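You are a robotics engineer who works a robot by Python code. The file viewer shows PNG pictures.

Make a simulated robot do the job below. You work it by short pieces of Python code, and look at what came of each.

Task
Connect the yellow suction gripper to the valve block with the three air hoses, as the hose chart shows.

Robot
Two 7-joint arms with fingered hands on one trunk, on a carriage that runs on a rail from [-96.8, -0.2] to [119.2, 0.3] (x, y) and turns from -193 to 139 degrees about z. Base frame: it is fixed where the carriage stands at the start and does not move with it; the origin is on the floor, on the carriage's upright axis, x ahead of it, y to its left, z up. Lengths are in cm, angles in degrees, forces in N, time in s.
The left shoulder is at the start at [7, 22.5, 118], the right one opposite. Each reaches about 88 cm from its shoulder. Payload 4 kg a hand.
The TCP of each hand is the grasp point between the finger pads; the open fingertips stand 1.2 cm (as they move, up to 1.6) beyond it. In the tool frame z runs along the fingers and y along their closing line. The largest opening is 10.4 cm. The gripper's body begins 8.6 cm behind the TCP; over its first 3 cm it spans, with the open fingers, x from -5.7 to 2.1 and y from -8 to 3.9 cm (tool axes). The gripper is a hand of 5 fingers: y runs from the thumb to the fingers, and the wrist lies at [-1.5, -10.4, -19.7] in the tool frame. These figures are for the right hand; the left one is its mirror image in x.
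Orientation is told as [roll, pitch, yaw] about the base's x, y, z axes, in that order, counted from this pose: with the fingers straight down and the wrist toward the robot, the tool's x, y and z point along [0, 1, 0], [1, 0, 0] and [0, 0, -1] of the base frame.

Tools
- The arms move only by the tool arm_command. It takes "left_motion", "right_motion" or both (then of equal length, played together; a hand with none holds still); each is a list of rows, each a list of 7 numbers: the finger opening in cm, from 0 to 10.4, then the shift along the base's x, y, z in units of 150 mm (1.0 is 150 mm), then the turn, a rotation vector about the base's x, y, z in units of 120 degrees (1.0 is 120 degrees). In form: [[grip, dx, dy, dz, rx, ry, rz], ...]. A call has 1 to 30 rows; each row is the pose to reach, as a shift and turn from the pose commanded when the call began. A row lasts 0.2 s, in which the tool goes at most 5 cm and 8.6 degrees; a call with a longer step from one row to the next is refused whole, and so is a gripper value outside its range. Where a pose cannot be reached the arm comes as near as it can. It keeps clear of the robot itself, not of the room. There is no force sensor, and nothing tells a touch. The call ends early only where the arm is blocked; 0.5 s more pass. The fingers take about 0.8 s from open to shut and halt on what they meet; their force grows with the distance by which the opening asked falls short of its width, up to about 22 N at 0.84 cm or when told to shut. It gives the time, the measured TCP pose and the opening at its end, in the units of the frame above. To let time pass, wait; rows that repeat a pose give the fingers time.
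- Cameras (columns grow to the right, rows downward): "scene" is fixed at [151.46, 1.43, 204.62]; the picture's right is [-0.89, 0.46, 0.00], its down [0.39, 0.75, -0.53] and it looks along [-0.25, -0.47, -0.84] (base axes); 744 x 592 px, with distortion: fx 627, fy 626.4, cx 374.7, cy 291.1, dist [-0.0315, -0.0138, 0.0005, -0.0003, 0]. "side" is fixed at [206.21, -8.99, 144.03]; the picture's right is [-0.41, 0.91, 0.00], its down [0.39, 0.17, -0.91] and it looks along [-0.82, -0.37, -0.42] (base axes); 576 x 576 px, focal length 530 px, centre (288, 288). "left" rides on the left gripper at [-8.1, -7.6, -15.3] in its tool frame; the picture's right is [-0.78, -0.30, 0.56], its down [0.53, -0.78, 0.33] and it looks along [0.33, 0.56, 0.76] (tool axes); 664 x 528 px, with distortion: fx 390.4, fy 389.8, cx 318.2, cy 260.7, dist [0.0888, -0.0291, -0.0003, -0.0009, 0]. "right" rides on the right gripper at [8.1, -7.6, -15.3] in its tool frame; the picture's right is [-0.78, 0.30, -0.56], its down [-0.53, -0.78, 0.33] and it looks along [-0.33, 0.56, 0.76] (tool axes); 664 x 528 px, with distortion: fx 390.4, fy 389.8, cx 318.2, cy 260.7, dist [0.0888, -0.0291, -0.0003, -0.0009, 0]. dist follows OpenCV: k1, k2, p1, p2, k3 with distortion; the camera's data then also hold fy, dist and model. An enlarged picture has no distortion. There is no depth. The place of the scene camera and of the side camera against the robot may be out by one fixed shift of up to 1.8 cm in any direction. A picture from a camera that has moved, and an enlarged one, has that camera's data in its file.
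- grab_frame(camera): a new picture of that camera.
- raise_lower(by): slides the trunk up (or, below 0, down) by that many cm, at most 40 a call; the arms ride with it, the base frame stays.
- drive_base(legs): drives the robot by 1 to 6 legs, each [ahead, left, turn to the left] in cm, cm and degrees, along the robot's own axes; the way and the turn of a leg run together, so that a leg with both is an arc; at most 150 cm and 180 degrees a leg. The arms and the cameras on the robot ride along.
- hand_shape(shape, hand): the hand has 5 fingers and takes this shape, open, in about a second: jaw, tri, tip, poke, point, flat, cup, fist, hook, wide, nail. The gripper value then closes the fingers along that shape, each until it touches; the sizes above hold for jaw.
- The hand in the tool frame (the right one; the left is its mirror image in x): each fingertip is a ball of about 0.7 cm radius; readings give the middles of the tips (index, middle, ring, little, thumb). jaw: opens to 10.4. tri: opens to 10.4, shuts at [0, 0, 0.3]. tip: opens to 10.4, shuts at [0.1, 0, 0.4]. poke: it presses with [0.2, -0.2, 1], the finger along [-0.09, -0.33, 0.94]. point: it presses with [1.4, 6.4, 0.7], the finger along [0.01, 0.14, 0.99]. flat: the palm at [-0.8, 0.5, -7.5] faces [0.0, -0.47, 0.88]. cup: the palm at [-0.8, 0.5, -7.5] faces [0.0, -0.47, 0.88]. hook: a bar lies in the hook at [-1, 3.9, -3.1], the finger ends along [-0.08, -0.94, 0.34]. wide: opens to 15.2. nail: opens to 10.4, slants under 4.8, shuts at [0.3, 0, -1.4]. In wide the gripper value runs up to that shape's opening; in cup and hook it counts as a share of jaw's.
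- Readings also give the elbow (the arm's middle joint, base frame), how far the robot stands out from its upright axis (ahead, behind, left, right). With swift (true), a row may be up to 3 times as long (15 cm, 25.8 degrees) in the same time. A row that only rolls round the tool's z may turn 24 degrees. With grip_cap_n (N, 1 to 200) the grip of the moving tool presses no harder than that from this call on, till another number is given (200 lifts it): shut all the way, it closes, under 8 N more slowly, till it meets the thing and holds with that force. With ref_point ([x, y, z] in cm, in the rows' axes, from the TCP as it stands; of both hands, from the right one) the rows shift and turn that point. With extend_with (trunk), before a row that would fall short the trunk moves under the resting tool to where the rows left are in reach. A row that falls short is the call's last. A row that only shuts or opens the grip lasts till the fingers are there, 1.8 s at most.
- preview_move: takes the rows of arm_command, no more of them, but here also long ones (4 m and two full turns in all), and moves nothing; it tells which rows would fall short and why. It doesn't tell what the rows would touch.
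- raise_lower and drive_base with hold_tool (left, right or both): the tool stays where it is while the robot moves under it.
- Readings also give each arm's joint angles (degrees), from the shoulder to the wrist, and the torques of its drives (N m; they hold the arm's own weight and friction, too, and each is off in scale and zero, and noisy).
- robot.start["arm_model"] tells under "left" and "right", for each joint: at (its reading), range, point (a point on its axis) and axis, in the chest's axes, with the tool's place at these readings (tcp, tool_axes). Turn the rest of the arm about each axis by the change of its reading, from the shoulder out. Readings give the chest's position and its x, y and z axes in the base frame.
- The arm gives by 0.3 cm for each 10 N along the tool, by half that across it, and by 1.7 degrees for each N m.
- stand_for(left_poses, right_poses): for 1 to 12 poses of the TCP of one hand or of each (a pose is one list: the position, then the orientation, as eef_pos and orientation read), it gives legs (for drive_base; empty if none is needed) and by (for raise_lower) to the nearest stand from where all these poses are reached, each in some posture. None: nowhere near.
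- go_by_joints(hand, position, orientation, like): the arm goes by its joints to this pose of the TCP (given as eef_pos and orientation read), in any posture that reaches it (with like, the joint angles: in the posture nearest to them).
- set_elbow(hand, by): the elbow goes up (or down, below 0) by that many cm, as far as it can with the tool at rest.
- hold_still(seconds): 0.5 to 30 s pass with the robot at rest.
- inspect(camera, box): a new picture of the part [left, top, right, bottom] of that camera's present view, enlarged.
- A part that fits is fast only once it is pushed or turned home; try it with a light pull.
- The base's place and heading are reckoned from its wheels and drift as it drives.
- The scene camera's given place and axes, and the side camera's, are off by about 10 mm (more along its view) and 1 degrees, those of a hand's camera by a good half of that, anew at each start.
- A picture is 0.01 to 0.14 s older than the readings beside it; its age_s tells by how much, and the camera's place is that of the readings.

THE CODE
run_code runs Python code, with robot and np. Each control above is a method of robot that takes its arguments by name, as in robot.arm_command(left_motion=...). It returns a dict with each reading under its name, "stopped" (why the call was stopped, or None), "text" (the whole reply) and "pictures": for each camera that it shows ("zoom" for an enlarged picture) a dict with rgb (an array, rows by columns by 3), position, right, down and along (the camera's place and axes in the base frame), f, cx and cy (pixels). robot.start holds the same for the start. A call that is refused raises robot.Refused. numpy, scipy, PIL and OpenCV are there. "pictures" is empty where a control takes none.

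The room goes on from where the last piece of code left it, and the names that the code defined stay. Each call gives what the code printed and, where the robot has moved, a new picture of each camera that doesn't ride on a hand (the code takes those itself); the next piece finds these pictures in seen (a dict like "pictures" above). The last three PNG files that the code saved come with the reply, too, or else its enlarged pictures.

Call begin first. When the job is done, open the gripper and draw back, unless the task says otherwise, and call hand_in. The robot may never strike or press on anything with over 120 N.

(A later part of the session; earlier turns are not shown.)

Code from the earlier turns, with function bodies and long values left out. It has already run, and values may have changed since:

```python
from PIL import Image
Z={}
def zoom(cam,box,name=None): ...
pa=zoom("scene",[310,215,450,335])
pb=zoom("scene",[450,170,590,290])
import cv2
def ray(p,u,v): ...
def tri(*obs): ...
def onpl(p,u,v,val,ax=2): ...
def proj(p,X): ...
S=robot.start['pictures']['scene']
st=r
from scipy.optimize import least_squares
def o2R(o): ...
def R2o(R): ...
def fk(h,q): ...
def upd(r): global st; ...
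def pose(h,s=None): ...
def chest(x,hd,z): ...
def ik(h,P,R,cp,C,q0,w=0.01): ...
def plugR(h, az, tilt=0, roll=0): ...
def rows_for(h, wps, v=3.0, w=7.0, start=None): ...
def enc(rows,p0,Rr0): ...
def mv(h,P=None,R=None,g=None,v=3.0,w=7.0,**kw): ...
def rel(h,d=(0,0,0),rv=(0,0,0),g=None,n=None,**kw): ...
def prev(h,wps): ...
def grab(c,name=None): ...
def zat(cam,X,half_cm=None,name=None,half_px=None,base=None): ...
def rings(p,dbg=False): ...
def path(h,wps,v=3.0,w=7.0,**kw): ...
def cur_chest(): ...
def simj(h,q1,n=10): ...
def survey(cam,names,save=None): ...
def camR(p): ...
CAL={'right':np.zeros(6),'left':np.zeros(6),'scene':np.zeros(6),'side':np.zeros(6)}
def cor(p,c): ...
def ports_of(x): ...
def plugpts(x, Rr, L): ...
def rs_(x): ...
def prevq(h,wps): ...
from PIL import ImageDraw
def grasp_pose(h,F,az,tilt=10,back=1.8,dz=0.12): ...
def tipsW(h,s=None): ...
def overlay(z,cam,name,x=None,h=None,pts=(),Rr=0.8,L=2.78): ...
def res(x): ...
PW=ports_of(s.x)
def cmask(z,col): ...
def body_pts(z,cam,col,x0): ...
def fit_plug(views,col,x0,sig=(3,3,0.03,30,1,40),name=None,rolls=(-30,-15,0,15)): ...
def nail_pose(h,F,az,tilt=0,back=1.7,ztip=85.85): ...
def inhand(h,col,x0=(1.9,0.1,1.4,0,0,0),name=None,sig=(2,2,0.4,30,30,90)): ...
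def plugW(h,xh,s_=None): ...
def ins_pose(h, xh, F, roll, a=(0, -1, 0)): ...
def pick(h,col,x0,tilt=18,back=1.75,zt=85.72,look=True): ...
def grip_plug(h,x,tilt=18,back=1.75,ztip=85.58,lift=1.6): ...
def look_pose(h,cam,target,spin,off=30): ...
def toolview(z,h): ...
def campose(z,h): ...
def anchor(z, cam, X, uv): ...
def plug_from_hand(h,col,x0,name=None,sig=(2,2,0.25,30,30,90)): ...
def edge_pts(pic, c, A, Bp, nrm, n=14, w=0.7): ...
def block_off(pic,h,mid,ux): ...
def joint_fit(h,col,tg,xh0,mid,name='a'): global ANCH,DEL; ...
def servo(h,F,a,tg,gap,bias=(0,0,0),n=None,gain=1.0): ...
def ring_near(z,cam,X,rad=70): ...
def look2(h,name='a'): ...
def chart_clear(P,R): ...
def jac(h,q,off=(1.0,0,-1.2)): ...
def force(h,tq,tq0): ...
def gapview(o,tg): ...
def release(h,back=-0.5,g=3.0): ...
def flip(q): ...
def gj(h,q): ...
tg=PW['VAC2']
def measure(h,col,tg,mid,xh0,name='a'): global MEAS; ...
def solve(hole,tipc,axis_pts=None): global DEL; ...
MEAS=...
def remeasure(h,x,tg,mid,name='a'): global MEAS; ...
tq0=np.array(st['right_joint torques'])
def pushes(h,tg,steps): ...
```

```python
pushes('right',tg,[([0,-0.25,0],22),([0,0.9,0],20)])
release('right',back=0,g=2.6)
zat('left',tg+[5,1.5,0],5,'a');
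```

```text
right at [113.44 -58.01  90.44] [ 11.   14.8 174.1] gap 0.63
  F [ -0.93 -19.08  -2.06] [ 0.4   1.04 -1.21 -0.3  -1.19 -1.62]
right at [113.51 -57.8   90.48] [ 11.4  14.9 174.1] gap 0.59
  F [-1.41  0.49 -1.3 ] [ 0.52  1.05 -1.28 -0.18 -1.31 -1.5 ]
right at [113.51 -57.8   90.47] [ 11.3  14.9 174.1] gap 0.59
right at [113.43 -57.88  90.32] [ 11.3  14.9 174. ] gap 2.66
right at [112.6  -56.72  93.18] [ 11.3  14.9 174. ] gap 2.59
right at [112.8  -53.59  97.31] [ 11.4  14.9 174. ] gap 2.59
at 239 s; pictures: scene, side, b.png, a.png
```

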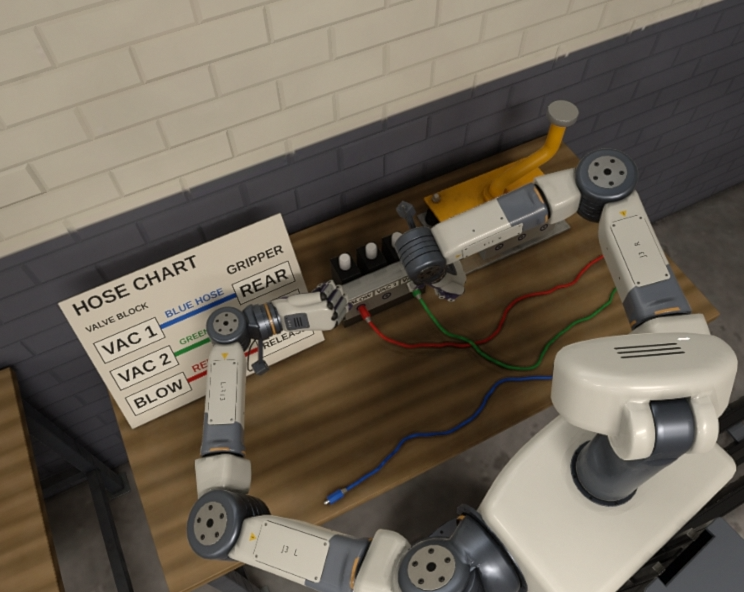

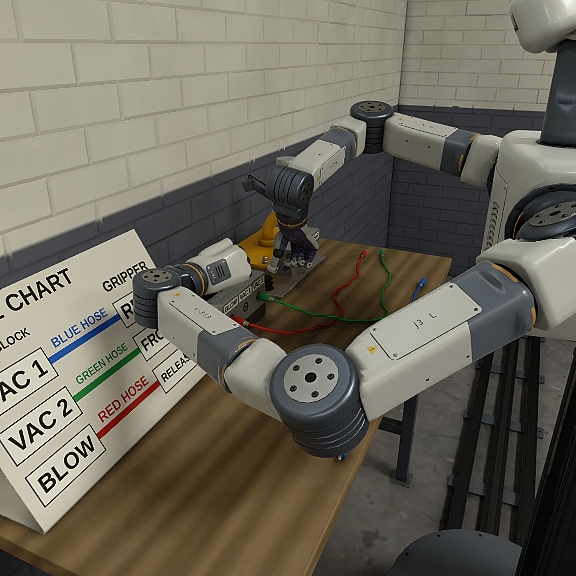

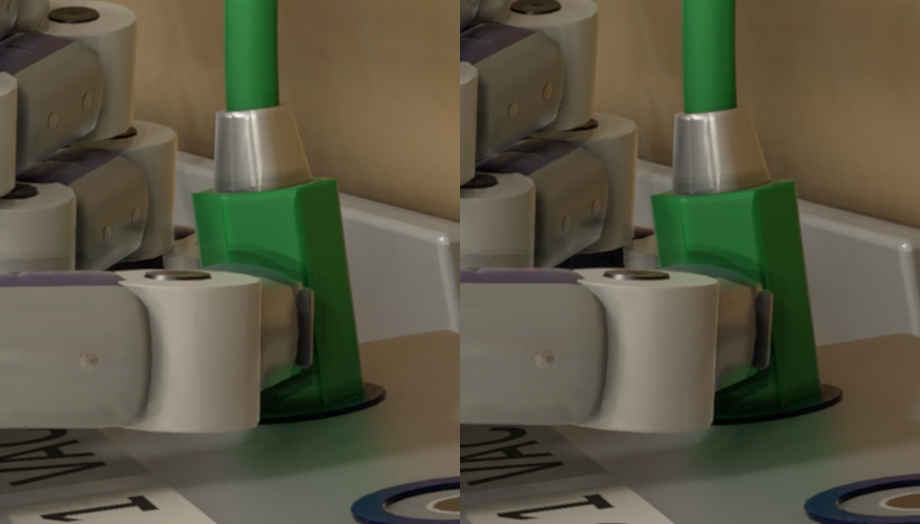

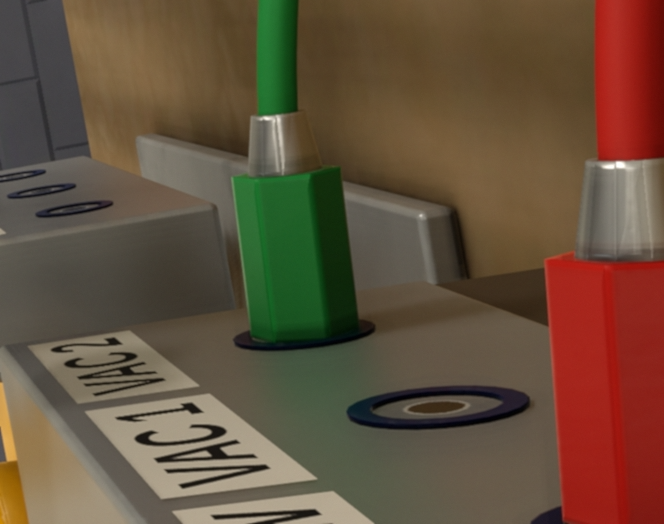

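```python
mv('left',[158,-48,117],None,v=4)
mv('right',[108,-42,112],plugR('right',-60,15,10),v=3)
p=grab('right','a')
mv('right',[98,-44,112],plugR('right',-75,10,-10),v=3)
p2=grab('right','b')
```

```text
left at [158.04 -47.52 117.14] [ 75.3 -16.4 124.2] err 0.5 0.1 gap 9.59 q [ 69.  57. -50.  60. -19. 108.  34.] elb [171. -17. 114.]
right at [107.68 -42.22 111.99] [  15.3   10.1 -150.1] err 0.39 0.3 gap 2.59 q [ 127.   43. -102.  135.  -83.  102.  -17.] elb [ 79. -35. 136.]
right at [ 98.36 -43.83 111.96] [   9.6  -10.  -165.2] err 0.4 0.5 gap 2.59 q [ 142.   37. -126.  133.  -82.  108.  -15.] elb [ 81. -32. 142.]
at 245 s; pictures: scene, side, a.png, b.png
```

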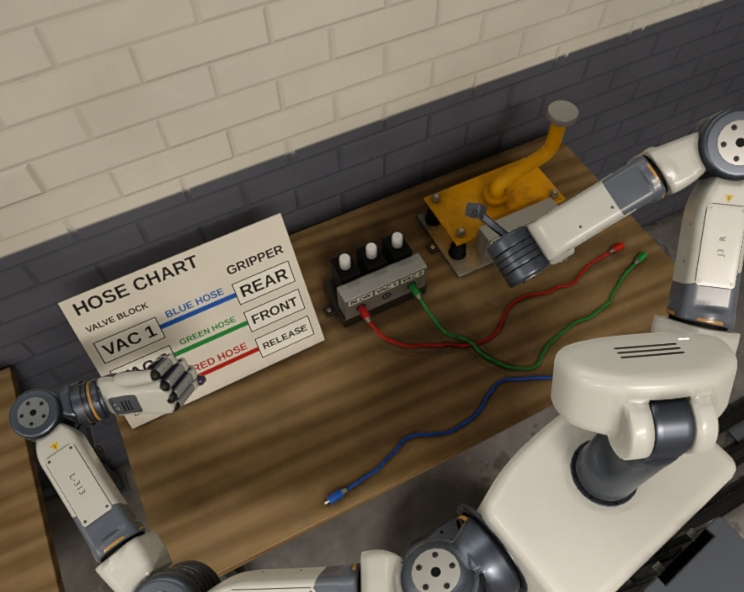

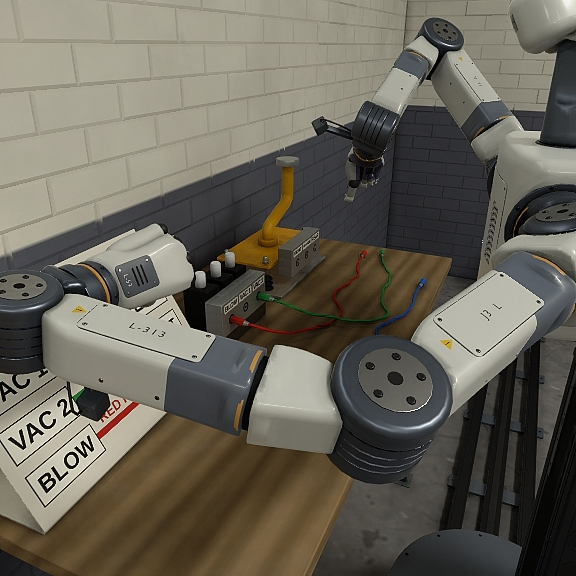

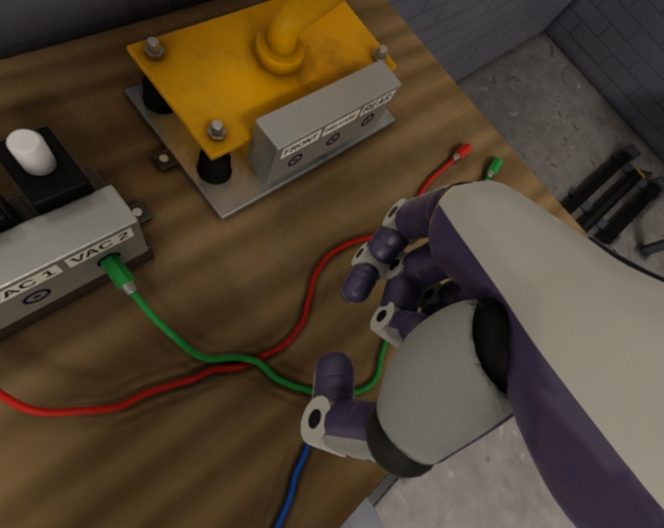

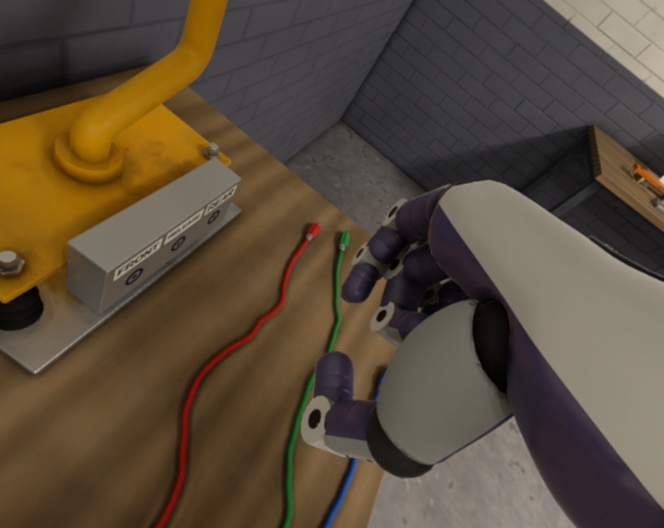

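```python
obs=[(pa,PW['BLOW'],(278.2,451.5)),(pa,PW['VAC1'],(404.1,396.7)),(pa,PW['VAC2'],(527.2,343.1)),(pb,PW['FRONT'],(267.9,378.1)),(pb,PW['REL'],(379,329.8)),(pb,PW['REAR'],(488,282.3)),(Z['e'],[132.88,-49.08,85.72],(297,92)),(Z['e'],[134.5,-35.55,85.72],(398,366))]
s=least_squares(lambda c:np.r_[np.concatenate([(proj(cor(z,c),X)-uv)/2 for z,X,uv in obs]),c[:3]/2,c[3:]/1],np.zeros(6));print(s.x,s.fun.round(1));CAL['scene']=s.x
def topmap(p,cam,name,xr_=(50,160),yr_=(-65,-18),k=11,z0=85.3):
    c=cor(p,cam);xs=np.arange(xr_[1],xr_[0],-1/k);ys=np.arange(yr_[0],yr_[1],1/k);X,Y=np.meshgrid(xs,ys)
    D=np.stack([X,Y,np.full_like(X,z0)],-1)-c['position'];x=D@c['right']/(D@c['along']);y=D@c['down']/(D@c['along'])
    if 'dist' in c:
        k1,k2,p1,p2,k3=c['dist'];r2=x*x+y*y;s=1+k1*r2+k2*r2*r2;x,y=x*s+2*p1*x*y+p2*(r2+2*x*x),y*s+p1*(r2+2*y*y)+2*p2*x*y
    im=Image.fromarray(cv2.remap(p['rgb'],(c['cx']+c['f']*x).astype(np.float32),(c['cy']+c['f']*y).astype(np.float32),cv2.INTER_CUBIC));d=ImageDraw.Draw(im)
    for xx in range(xr_[0],xr_[1],10): u=(xr_[1]-xx)*k;d.line([u,0,u,im.size[1]],fill=(150,150,150));d.text((u+2,2),str(xx))
    for yy in range(-60,yr_[1],10): v=(yy-yr_[0])*k;d.line([0,v,im.size[0],v],fill=(150,150,150));d.text((2,v+2),str(yy))
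    im.save(name+'.png')
topmap(grab('scene'),'scene','a');topmap(S,'scene','b')
```

```text
[-0.03  0.88  0.61 -0.54 -0.7  -0.63] [ 0.2 -0.1  0.2 -0.1  0.3 -0.2 -0.3  0.1 -0.1 -0.  -0.  -0.1  0.1  0.5 -0.3  0.  -0.   0.4  0.3 -0.5 -0.7 -0.6]
at 245 s; pictures: a.png, b.png
```

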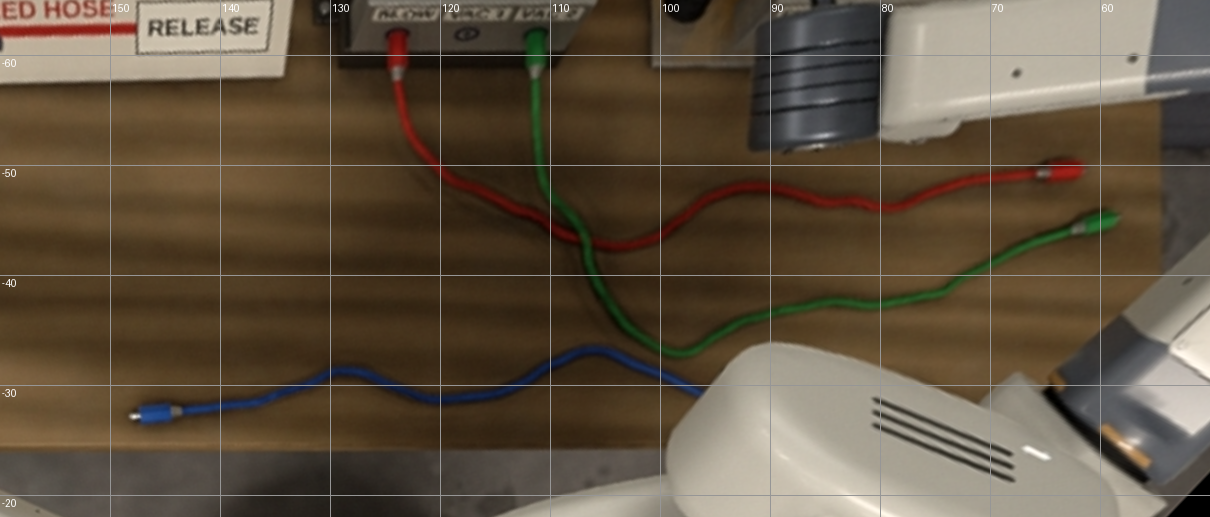

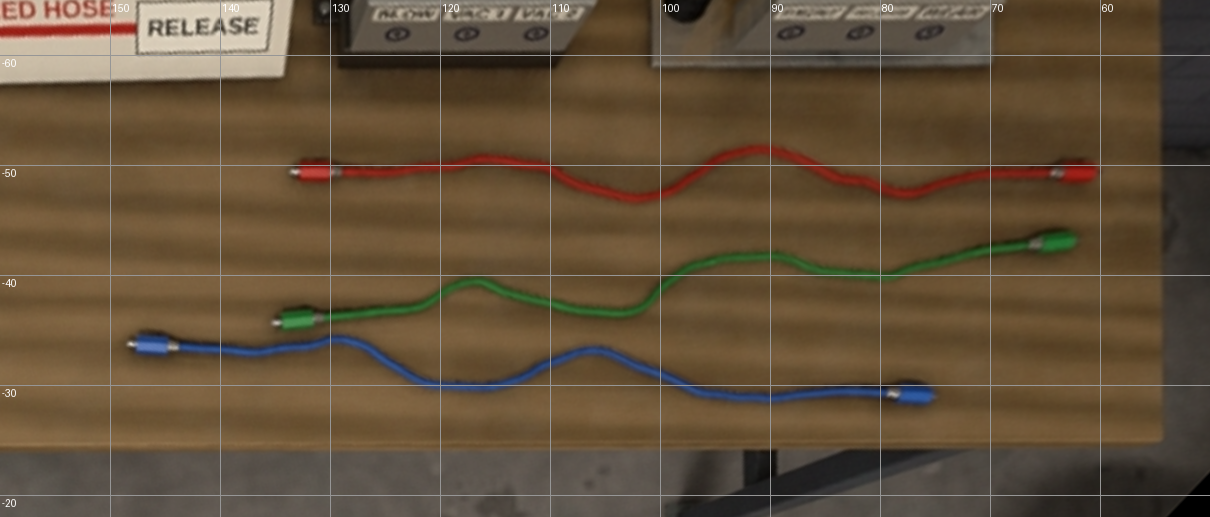

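```python
P,R=nail_pose('right',[147.4,-27.3,0],5,19,1.85,85.6)
wp=[([115,-42,106],plugR('right',-40,15,5),None),([135,-34,97],plugR('right',-5,18,0),None),(P+[-1,-1,6],R,None)]
print(prevq('right',wp+[(P,R,None)]))
if path('right',wp,v=3.5):
    xb=pick('right','blue',[147.4,-27.3,85.72,5,0,-30])
    grab('right','b')
```

```text
every row is in reach
right at [144.79 -28.39  90.09] [ 19.1   0.3 -84.9] err 0.14 0.3 gap 2.59 q [  81.  -15. -106.  109. -142.   94.  -40.] elb [113. -40. 114.]
plug [147.39 -27.    85.72   5.9    0.04 -32.03] cost 1.4
at 248 s; pictures: scene, side, a0.png, b.png
```

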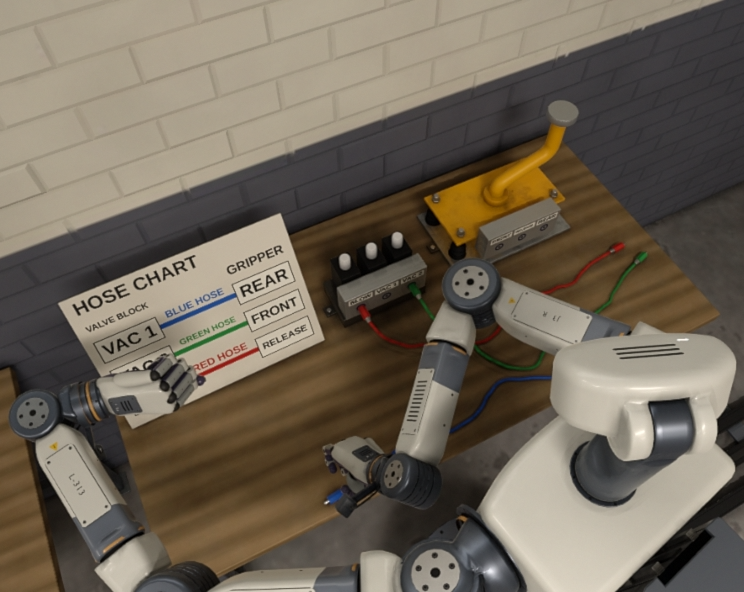

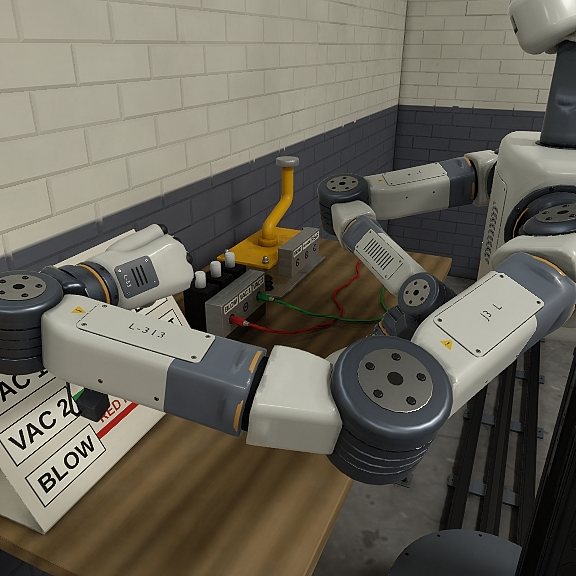

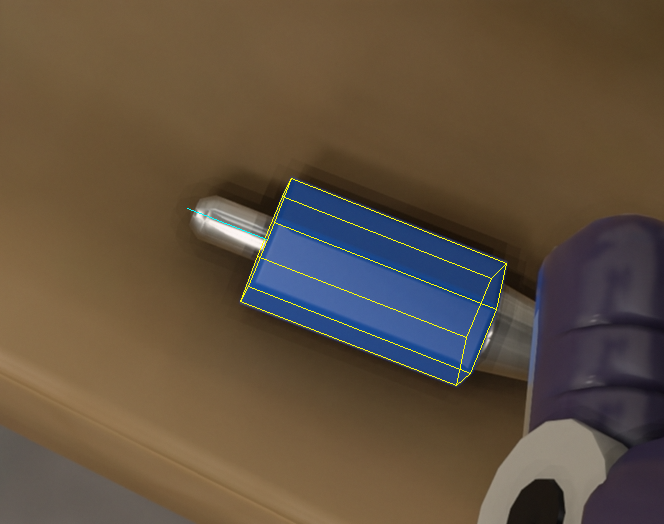

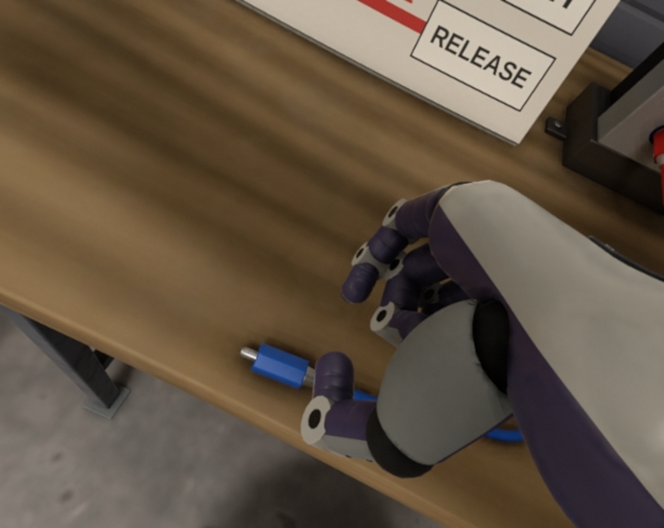

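```python
grip_plug('right',xb,tilt=20,back=1.85)
xh=inhand('right','blue',x0=(2.0,0.3,0.9,0,-15,0),name='a')
tg=PW['VAC1']
if 0.6<st['right_finger_gap']<1.4 and abs(xh[2]-0.9)<0.5:
    path('right',[([143,-35,89],plugR('right',-12,17,0),None),([133,-43,92],plugR('right',-40,16,0),None)],v=2,w=6,grip_cap_n=12)
```

```text
right at [145.49 -27.3   86.53] [ 19.9  -0.3 -83.8] err 0.34 0.4 gap 2.59 q [  68.  -14. -106.  105. -154.   96.  -47.] elb [112. -38. 108.]
right at [146.01 -27.25  84.86] [ 20.1   0.1 -84.4] err 0.24 0.3 gap 2.59 q [  61.  -13. -105.  103. -160.   96.  -51.] elb [111. -37. 104.]
right at [145.94 -27.17  84.33] [ 20.2   0.1 -84.2] gap 2.71
[7.25, -6.13, 4.95, 2.48, -0.05, 0.12, -0.19] [145.86 -29.22  85.71 145.31 -25.12  85.92]
right at [145.94 -27.15  84.33] [ 20.2   0.1 -84.2] gap 1.7
right at [145.81 -27.18  85.6 ] [ 20.2   0.1 -84.1] gap 1.1
right at [145.81 -27.17  85.59] [ 20.2   0.1 -84.1] gap 0.77
plug [  2.01   0.38   0.7    2.6  -11.68  17.84] cost 8.3
   tips [ 0.42  1.02 -1.28  0.25 -1.53 -1.43]
right at [133.07 -43.    92.18] [  15.9    0.1 -130.3] err 0.19 0.3 gap 0.77 q [  77.   -1.  -96.  104. -133.  115.  -25.] elb [105. -43. 112.]
at 257 s; pictures: scene, side, a0.png
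```

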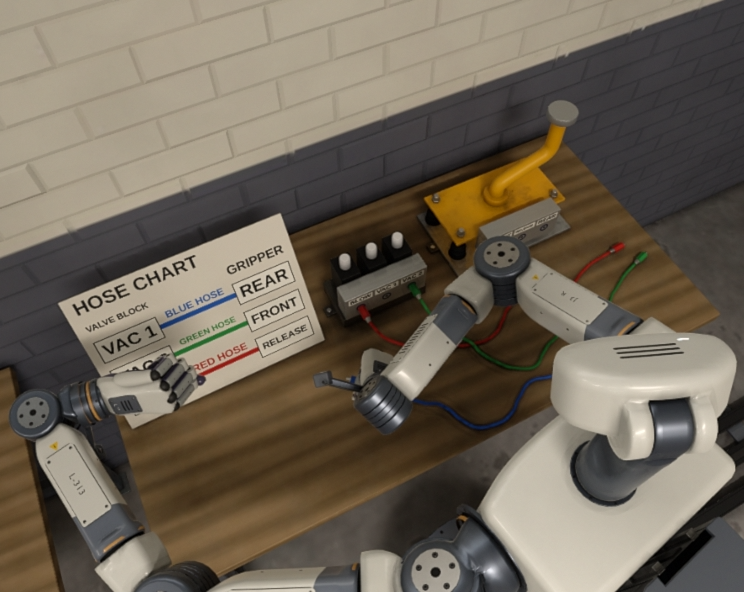

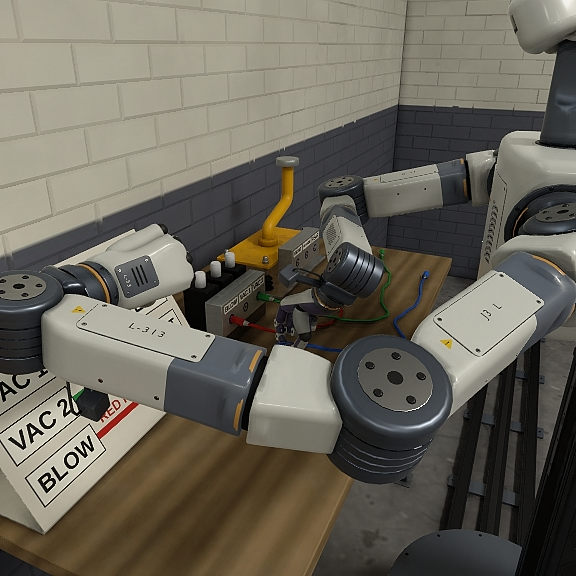

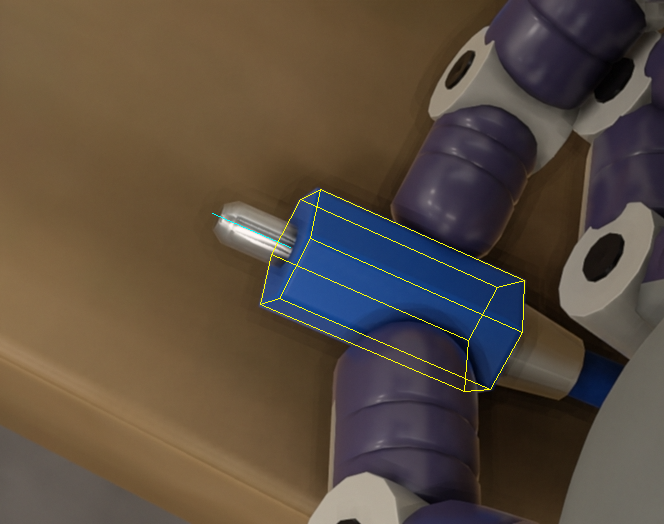

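```python
topmap(grab('scene'),'scene','b')
path('right',[([127,-49.5,96],plugR('right',-55,14,3),None)],v=2,w=6)
topmap(grab('scene'),'scene','c')
xh=inhand('right','blue',x0=xh,name='a')
```

```text
right at [126.88 -49.62  95.96] [  14.     2.9 -144.8] err 0.17 0.2 gap 0.78 q [  94.    7. -103.  101. -112.  105.  -17.] elb [100. -44. 122.]
plug [ 2.02  0.28  0.8   1.8  -5.96 18.95] cost 10.3
   tips [ 0.42  1.02 -1.28  0.31 -1.39 -1.56]
at 259 s; pictures: scene, side, b.png, c.png, a0.png
```

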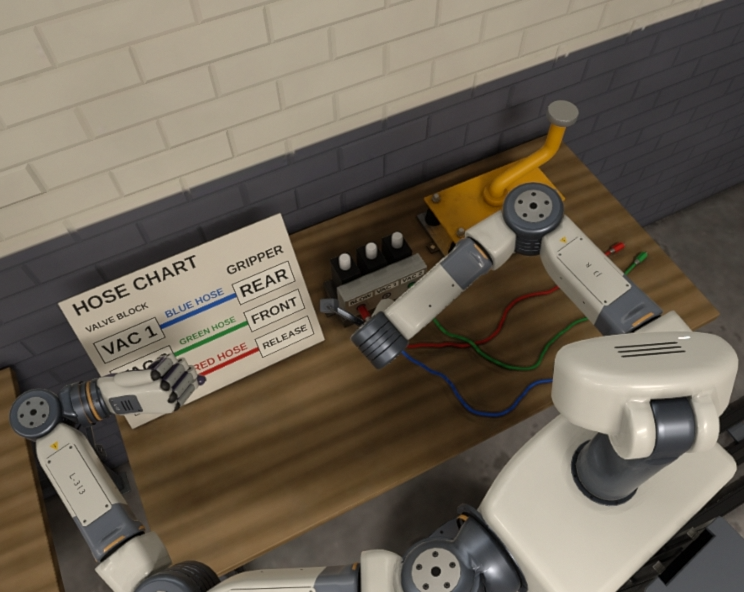

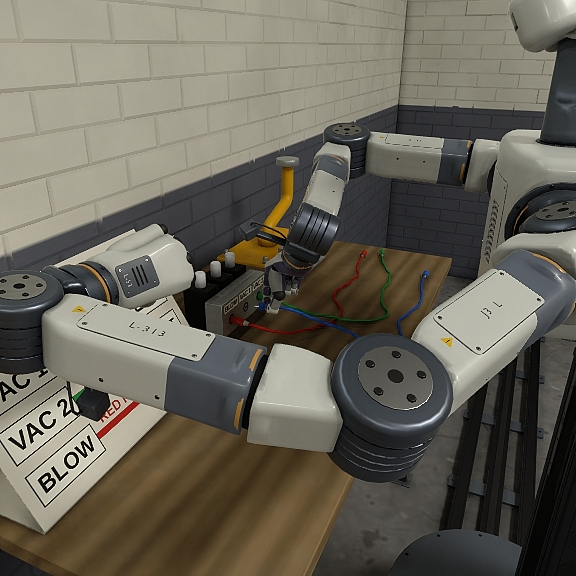

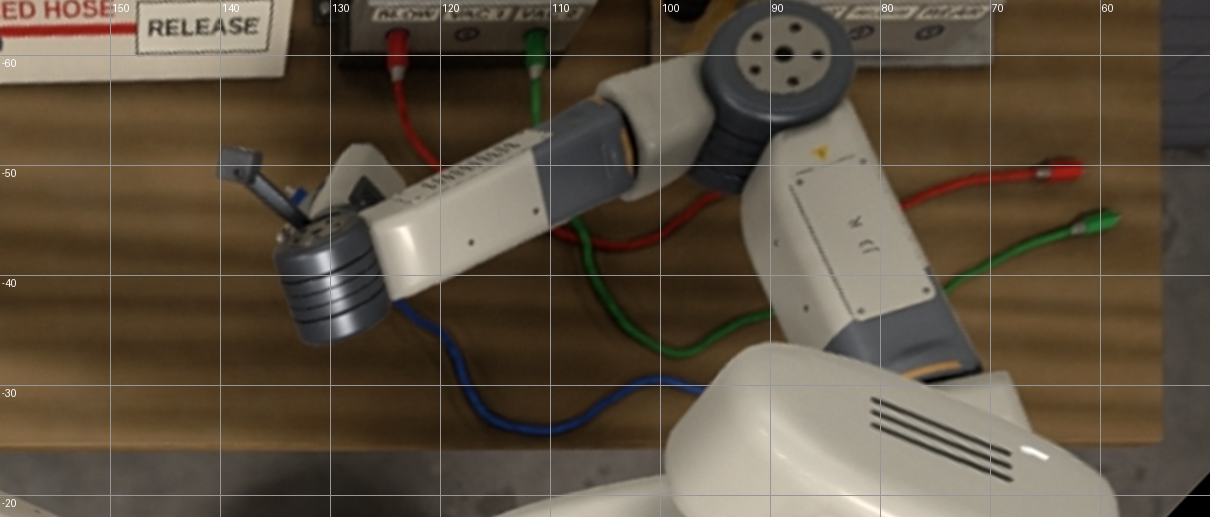

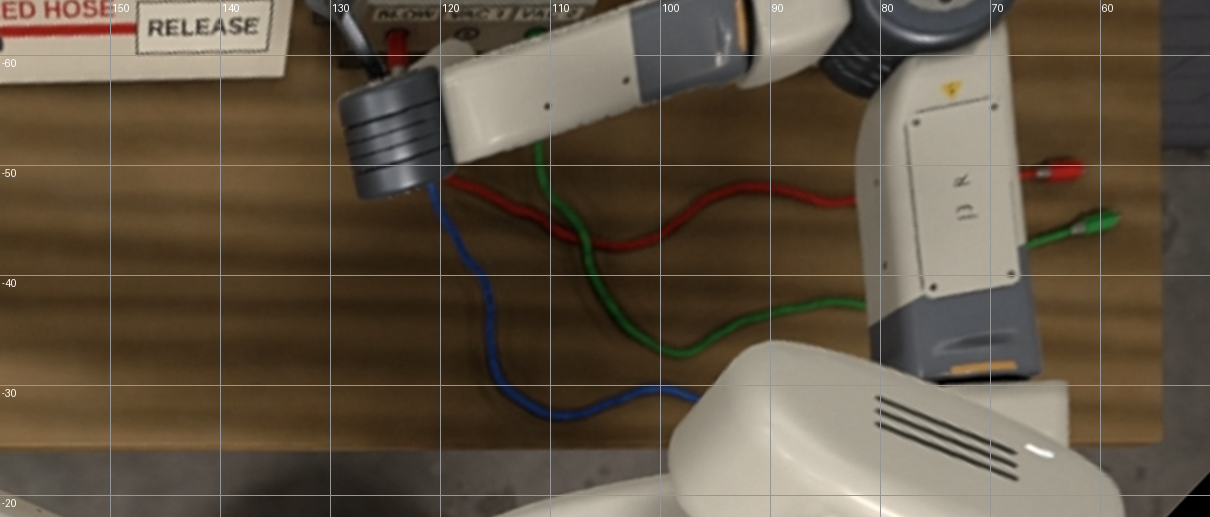

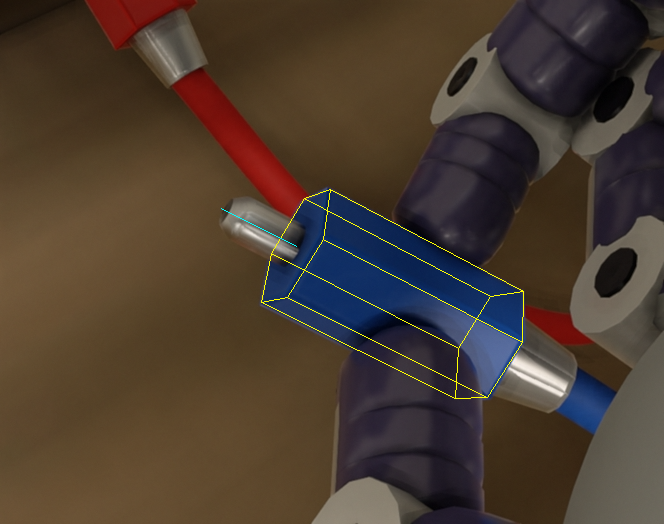

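```python
P,R=ins_pose('right',xh,tg+[0,3.4,0],6)
path('right',[(P+[0,0.5,3.5],R,None),(P,R,None)],v=2,w=6)
Pl2,Rl2=look_pose('left',tg+[37,7,11],tg+[0,1.5,0],135);print(Pl2,chart_clear(Pl2,Rl2))
path('left',[(Pl2,Rl2,None)],v=4.5,w=8)
xh=measure('right','blue',tg,PW['VAC1'],xh)
```

```text
right at [119.28 -53.13  90.18] [  5.8   5.9 178.1] err 0.25 0.2 gap 0.78 q [  94.   11. -111.   86.  -92.  101.   -2.] elb [ 98. -45. 122.]
[138.56 -56.03 107.23] (array([15.5,  8.9, 23.1, 16.6, 16.2,  9.6, 23.8, 17.3, 15.3, 14.4]), np.float64(102.40621435609324))
left at [138.78 -56.27 107.21] [ 71.1 -16.  125.2] err 0.32 0.4 gap 9.59 q [ 65.  39. -59.  67. -28.  84.  30.] elb [165. -24. 110.]
front edge off -0.14 0.01 12 ends {-1: (0.1, 0.01)}
plug [ 2.    0.27  0.79  1.96 -4.9  20.24] cost 13.6
F-port [ 0.05  3.8  -0.17] axis [0.08 0.9 ]
at 263 s; pictures: scene, side, t0.png, a.png, a2.png
```

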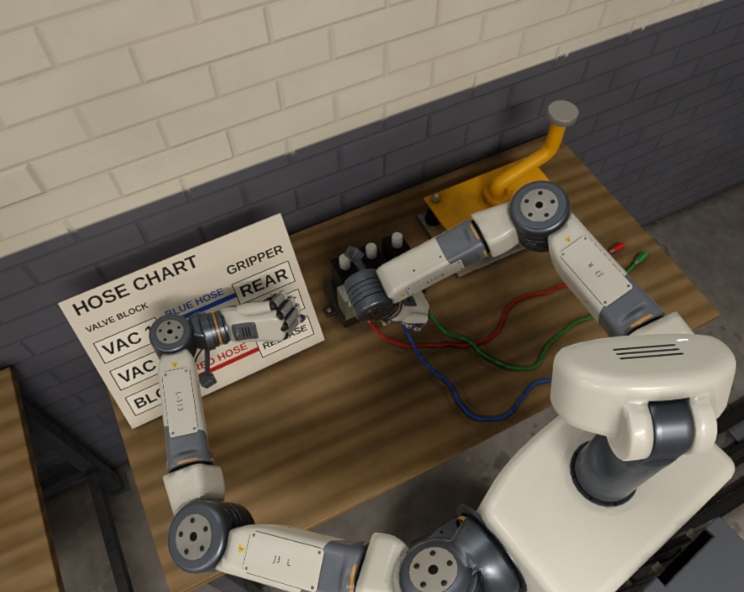

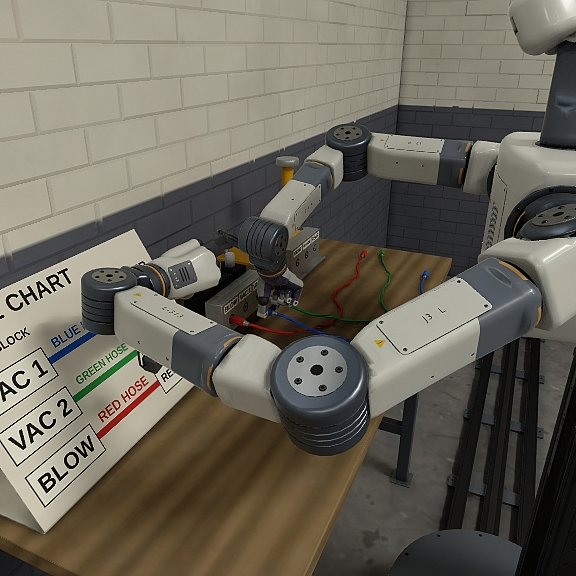

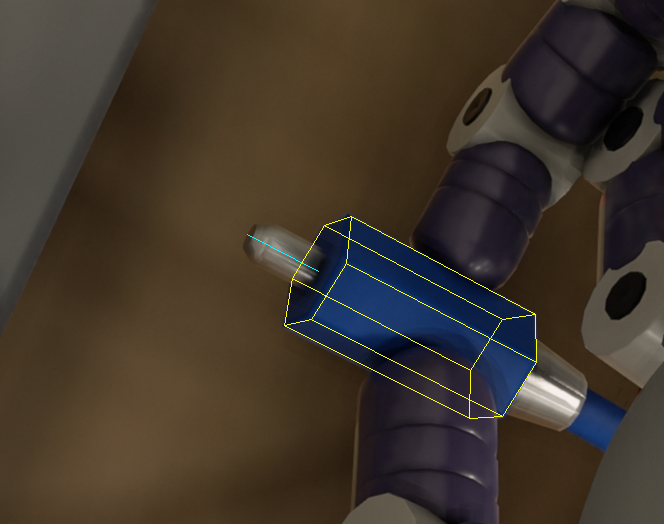

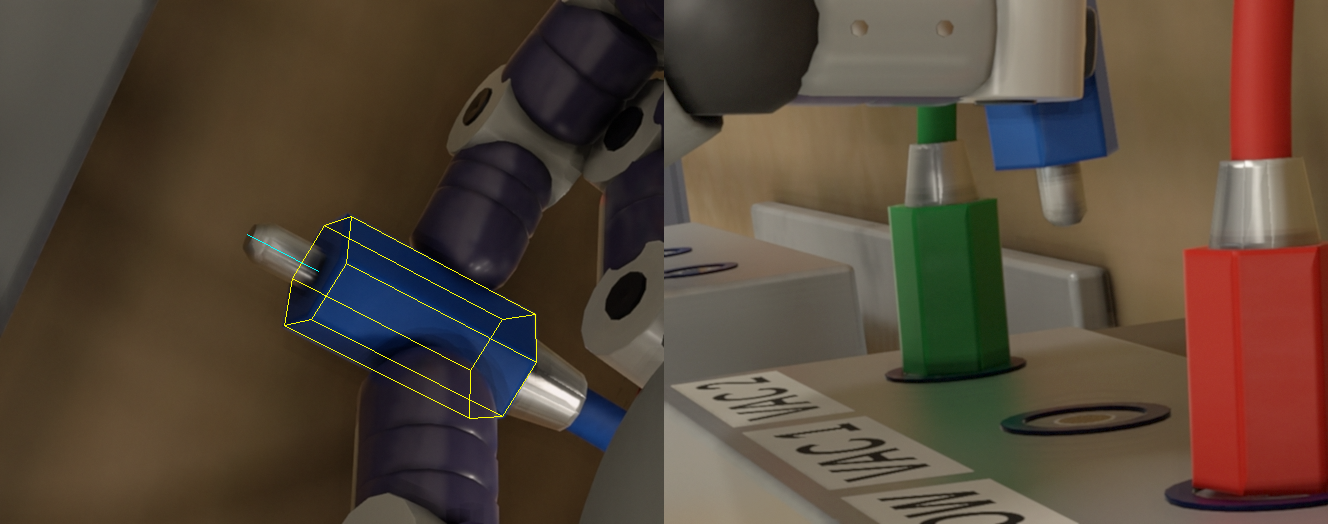

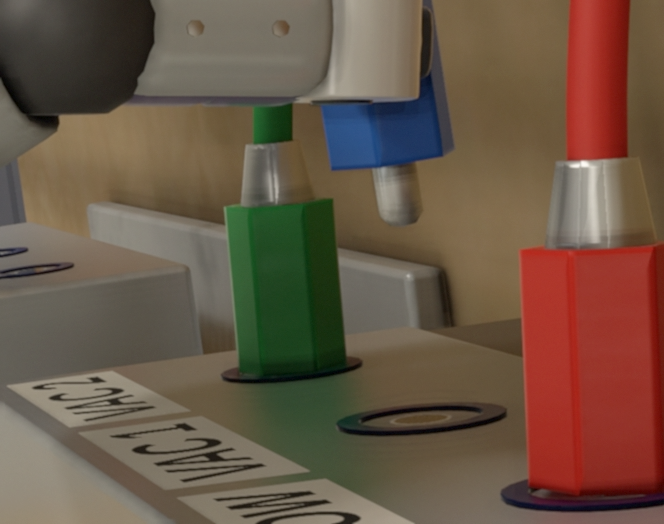

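```python
F,a=solve((421,418),(399,202),((454,149),(436,0)))
servo('right',F,a,tg,0.75,bias=(-0.05,0,0))
remeasure('right',xh,tg,PW['VAC1'],'a')
Image.fromarray(MEAS['zl']['rgb']).point(lambda v:255*(v/255)**0.75).save('b.png');grab('right','c');
```

```text
axis two-view [0.48 1.95]
shift from single view [0.   0.01 0.02] miss 0.0 tip-port [ 0.05  2.88 -0.14]
move [-0.1  -2.14  0.14] rot [ 1.43  0.   -0.28]
right at [119.06 -55.28  90.64] [  4.3   5.8 177.8] gap 0.78
front edge off -0.22 0.33 9 ends {-1: (-0.1, 0.01)}
F-port [-0.01  1.61  0.01] axis [-0.19 -0.62]
at 264 s; pictures: scene, side, a.png, b.png, c.png
```

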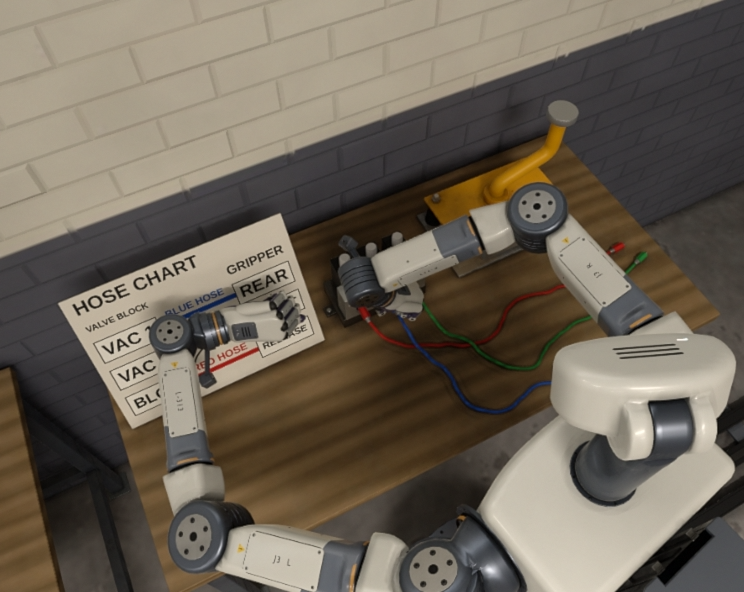

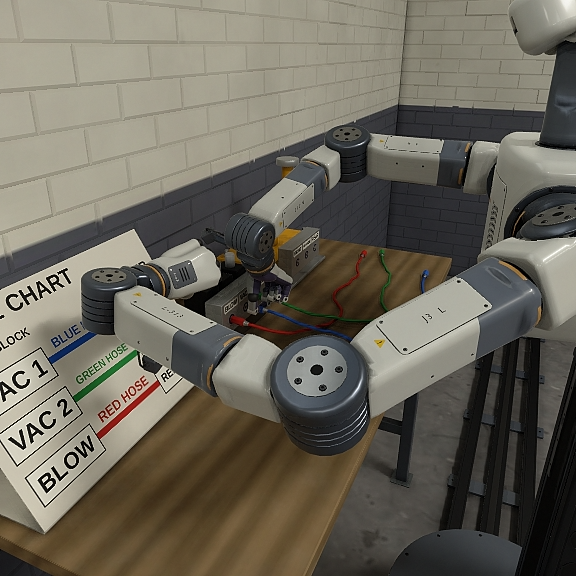

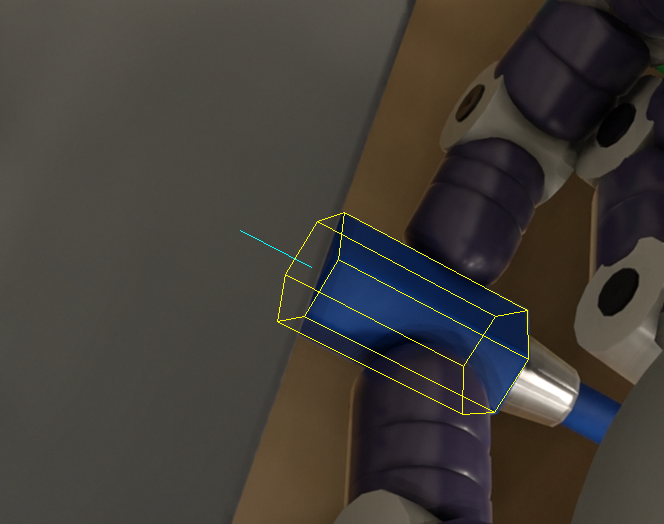

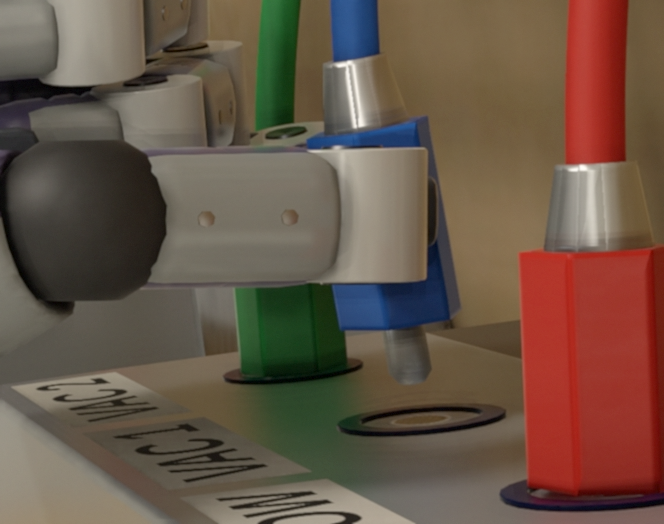

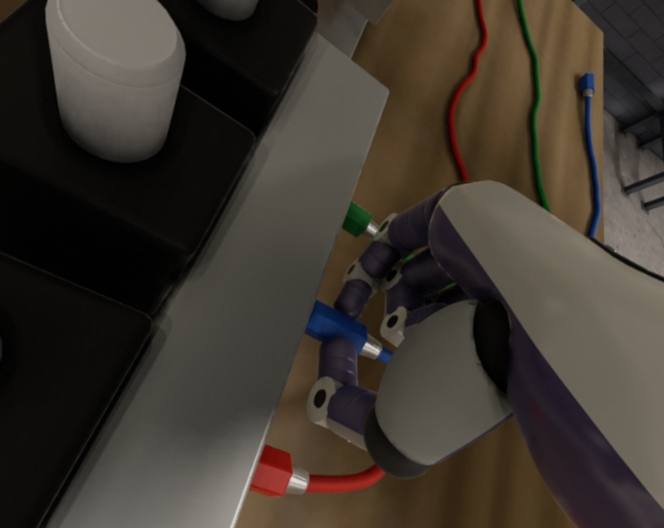

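```python
F,a=solve((422,419),(409,361),((409,361),(356,60)))
e=F+a*0.93-tg
rel('right',[-e[0]*0.7-0.03,-0.3,-e[2]],n=2)
tq0=np.array(st['right_joint torques'])
pushes('right',tg,[([0,-0.4,0],12),([0,-0.4,0],12),([0,-0.5,0],14)])
```

```text
axis two-view [-0.34 -1.02]
shift from single view [ 0.04 -0.06  0.06] miss 0.01 tip-port [0.02 0.61 0.06]
right at [119.13 -55.51  90.56] [  4.4   5.8 177.8] gap 0.78
right at [119.2  -55.87  90.44] [  4.3   5.8 177.8] gap 0.78
  F [ 0.07 -0.97  0.41] [ 0.42  1.02 -1.28  0.31 -1.39 -1.56]
right at [119.18 -56.16  90.42] [  4.5   5.9 177.9] gap 0.78
  F [-0.58 -3.65  0.74] [ 0.35  0.99 -1.28  0.24 -1.48 -1.48]
right at [119.15 -56.53  90.49] [  4.5   5.8 177.9] gap 0.69
  F [ 0.01 -6.44 -0.84] [ 0.35  0.99 -1.28  0.01 -1.47 -1.43]
at 267 s; pictures: scene, side, b.png
```

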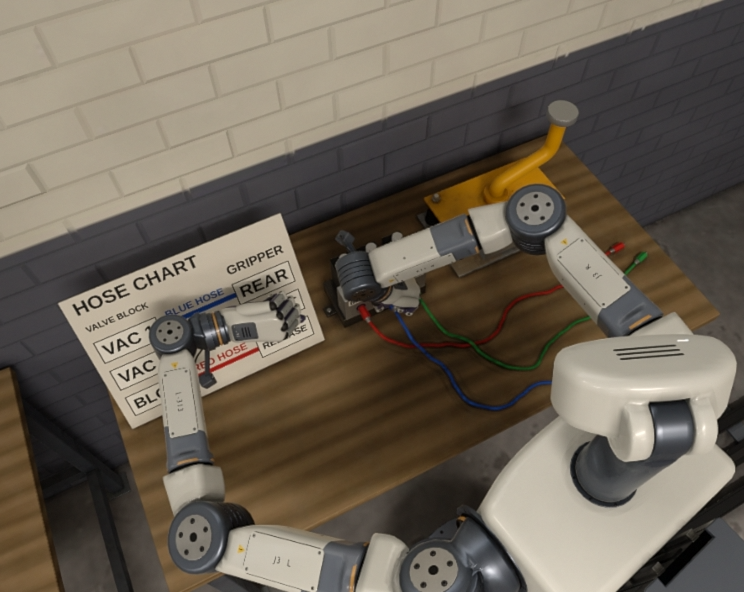

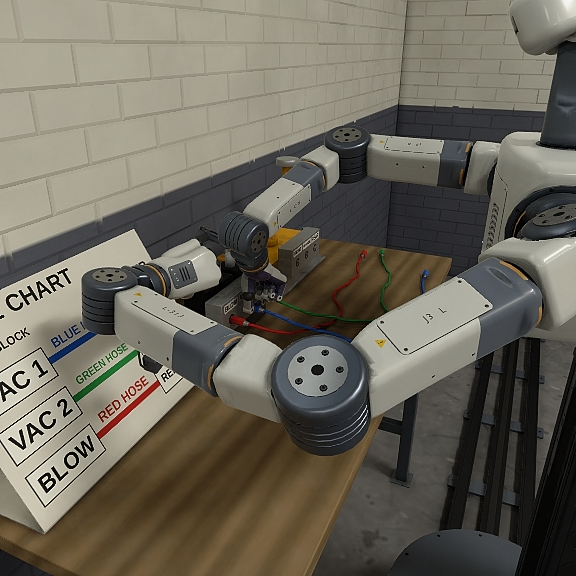

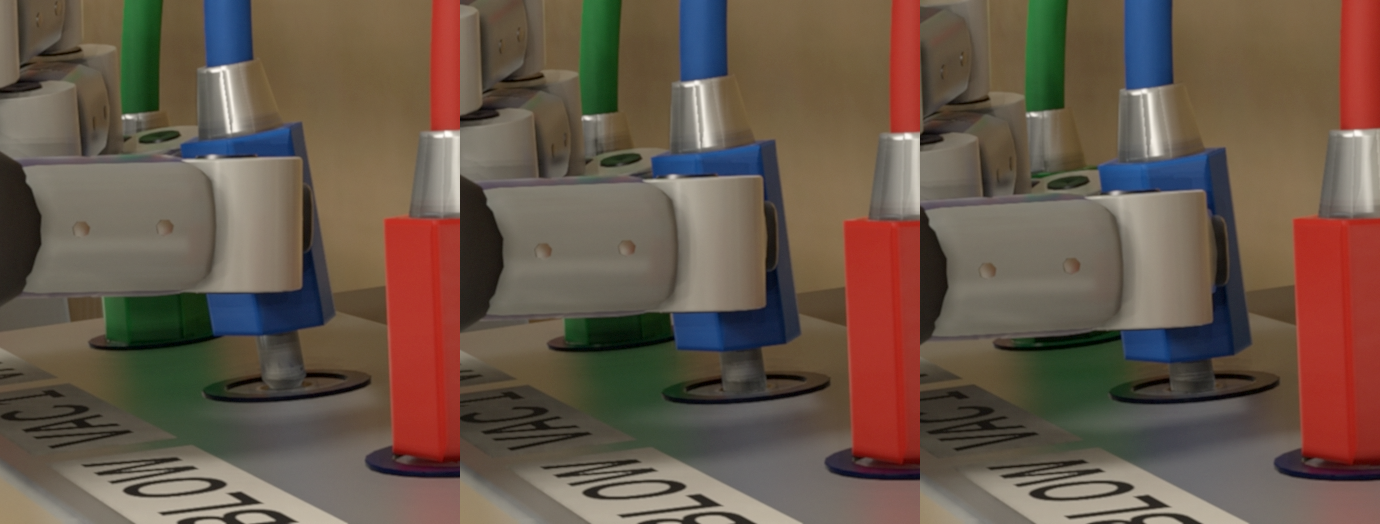

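```python
def pivot(h,deg):
    s=1 if h=='right' else -1;p,R=pose(h)
    rel(h,[0,0.15,0],R[:,1]*deg*s,n=4,ref_point=list(map(float,R@[0.25*s,-0.15,-1.4])),grip_cap_n=9)
pivot('right',8)
pushes('right',tg,[([0,-0.45,0.05],16),([0,-0.55,0],20),([0,-0.5,0],21)])
```

```text
right at [119.34 -56.59  90.56] [ 12.3   5.9 178.1] gap 0.66
right at [119.33 -56.76  90.59] [ 12.1   5.9 177.8] gap 0.65
  F [ -2.92 -11.45   1.01] [ 0.34  0.88 -1.34  0.21 -1.33 -1.48]
right at [119.16 -57.27  90.52] [ 12.1   5.9 177.8] gap 0.59
  F [ -1.93 -13.05   0.65] [ 0.33  0.96 -1.25  0.21 -1.33 -1.48]
right at [119.17 -57.5   90.49] [ 12.1   5.8 177.8] gap 0.59
  F [ -0.85 -19.34   0.67] [ 0.38  1.03 -1.27  0.05 -1.45 -1.5 ]
at 270 s; pictures: scene, side, b.png
```

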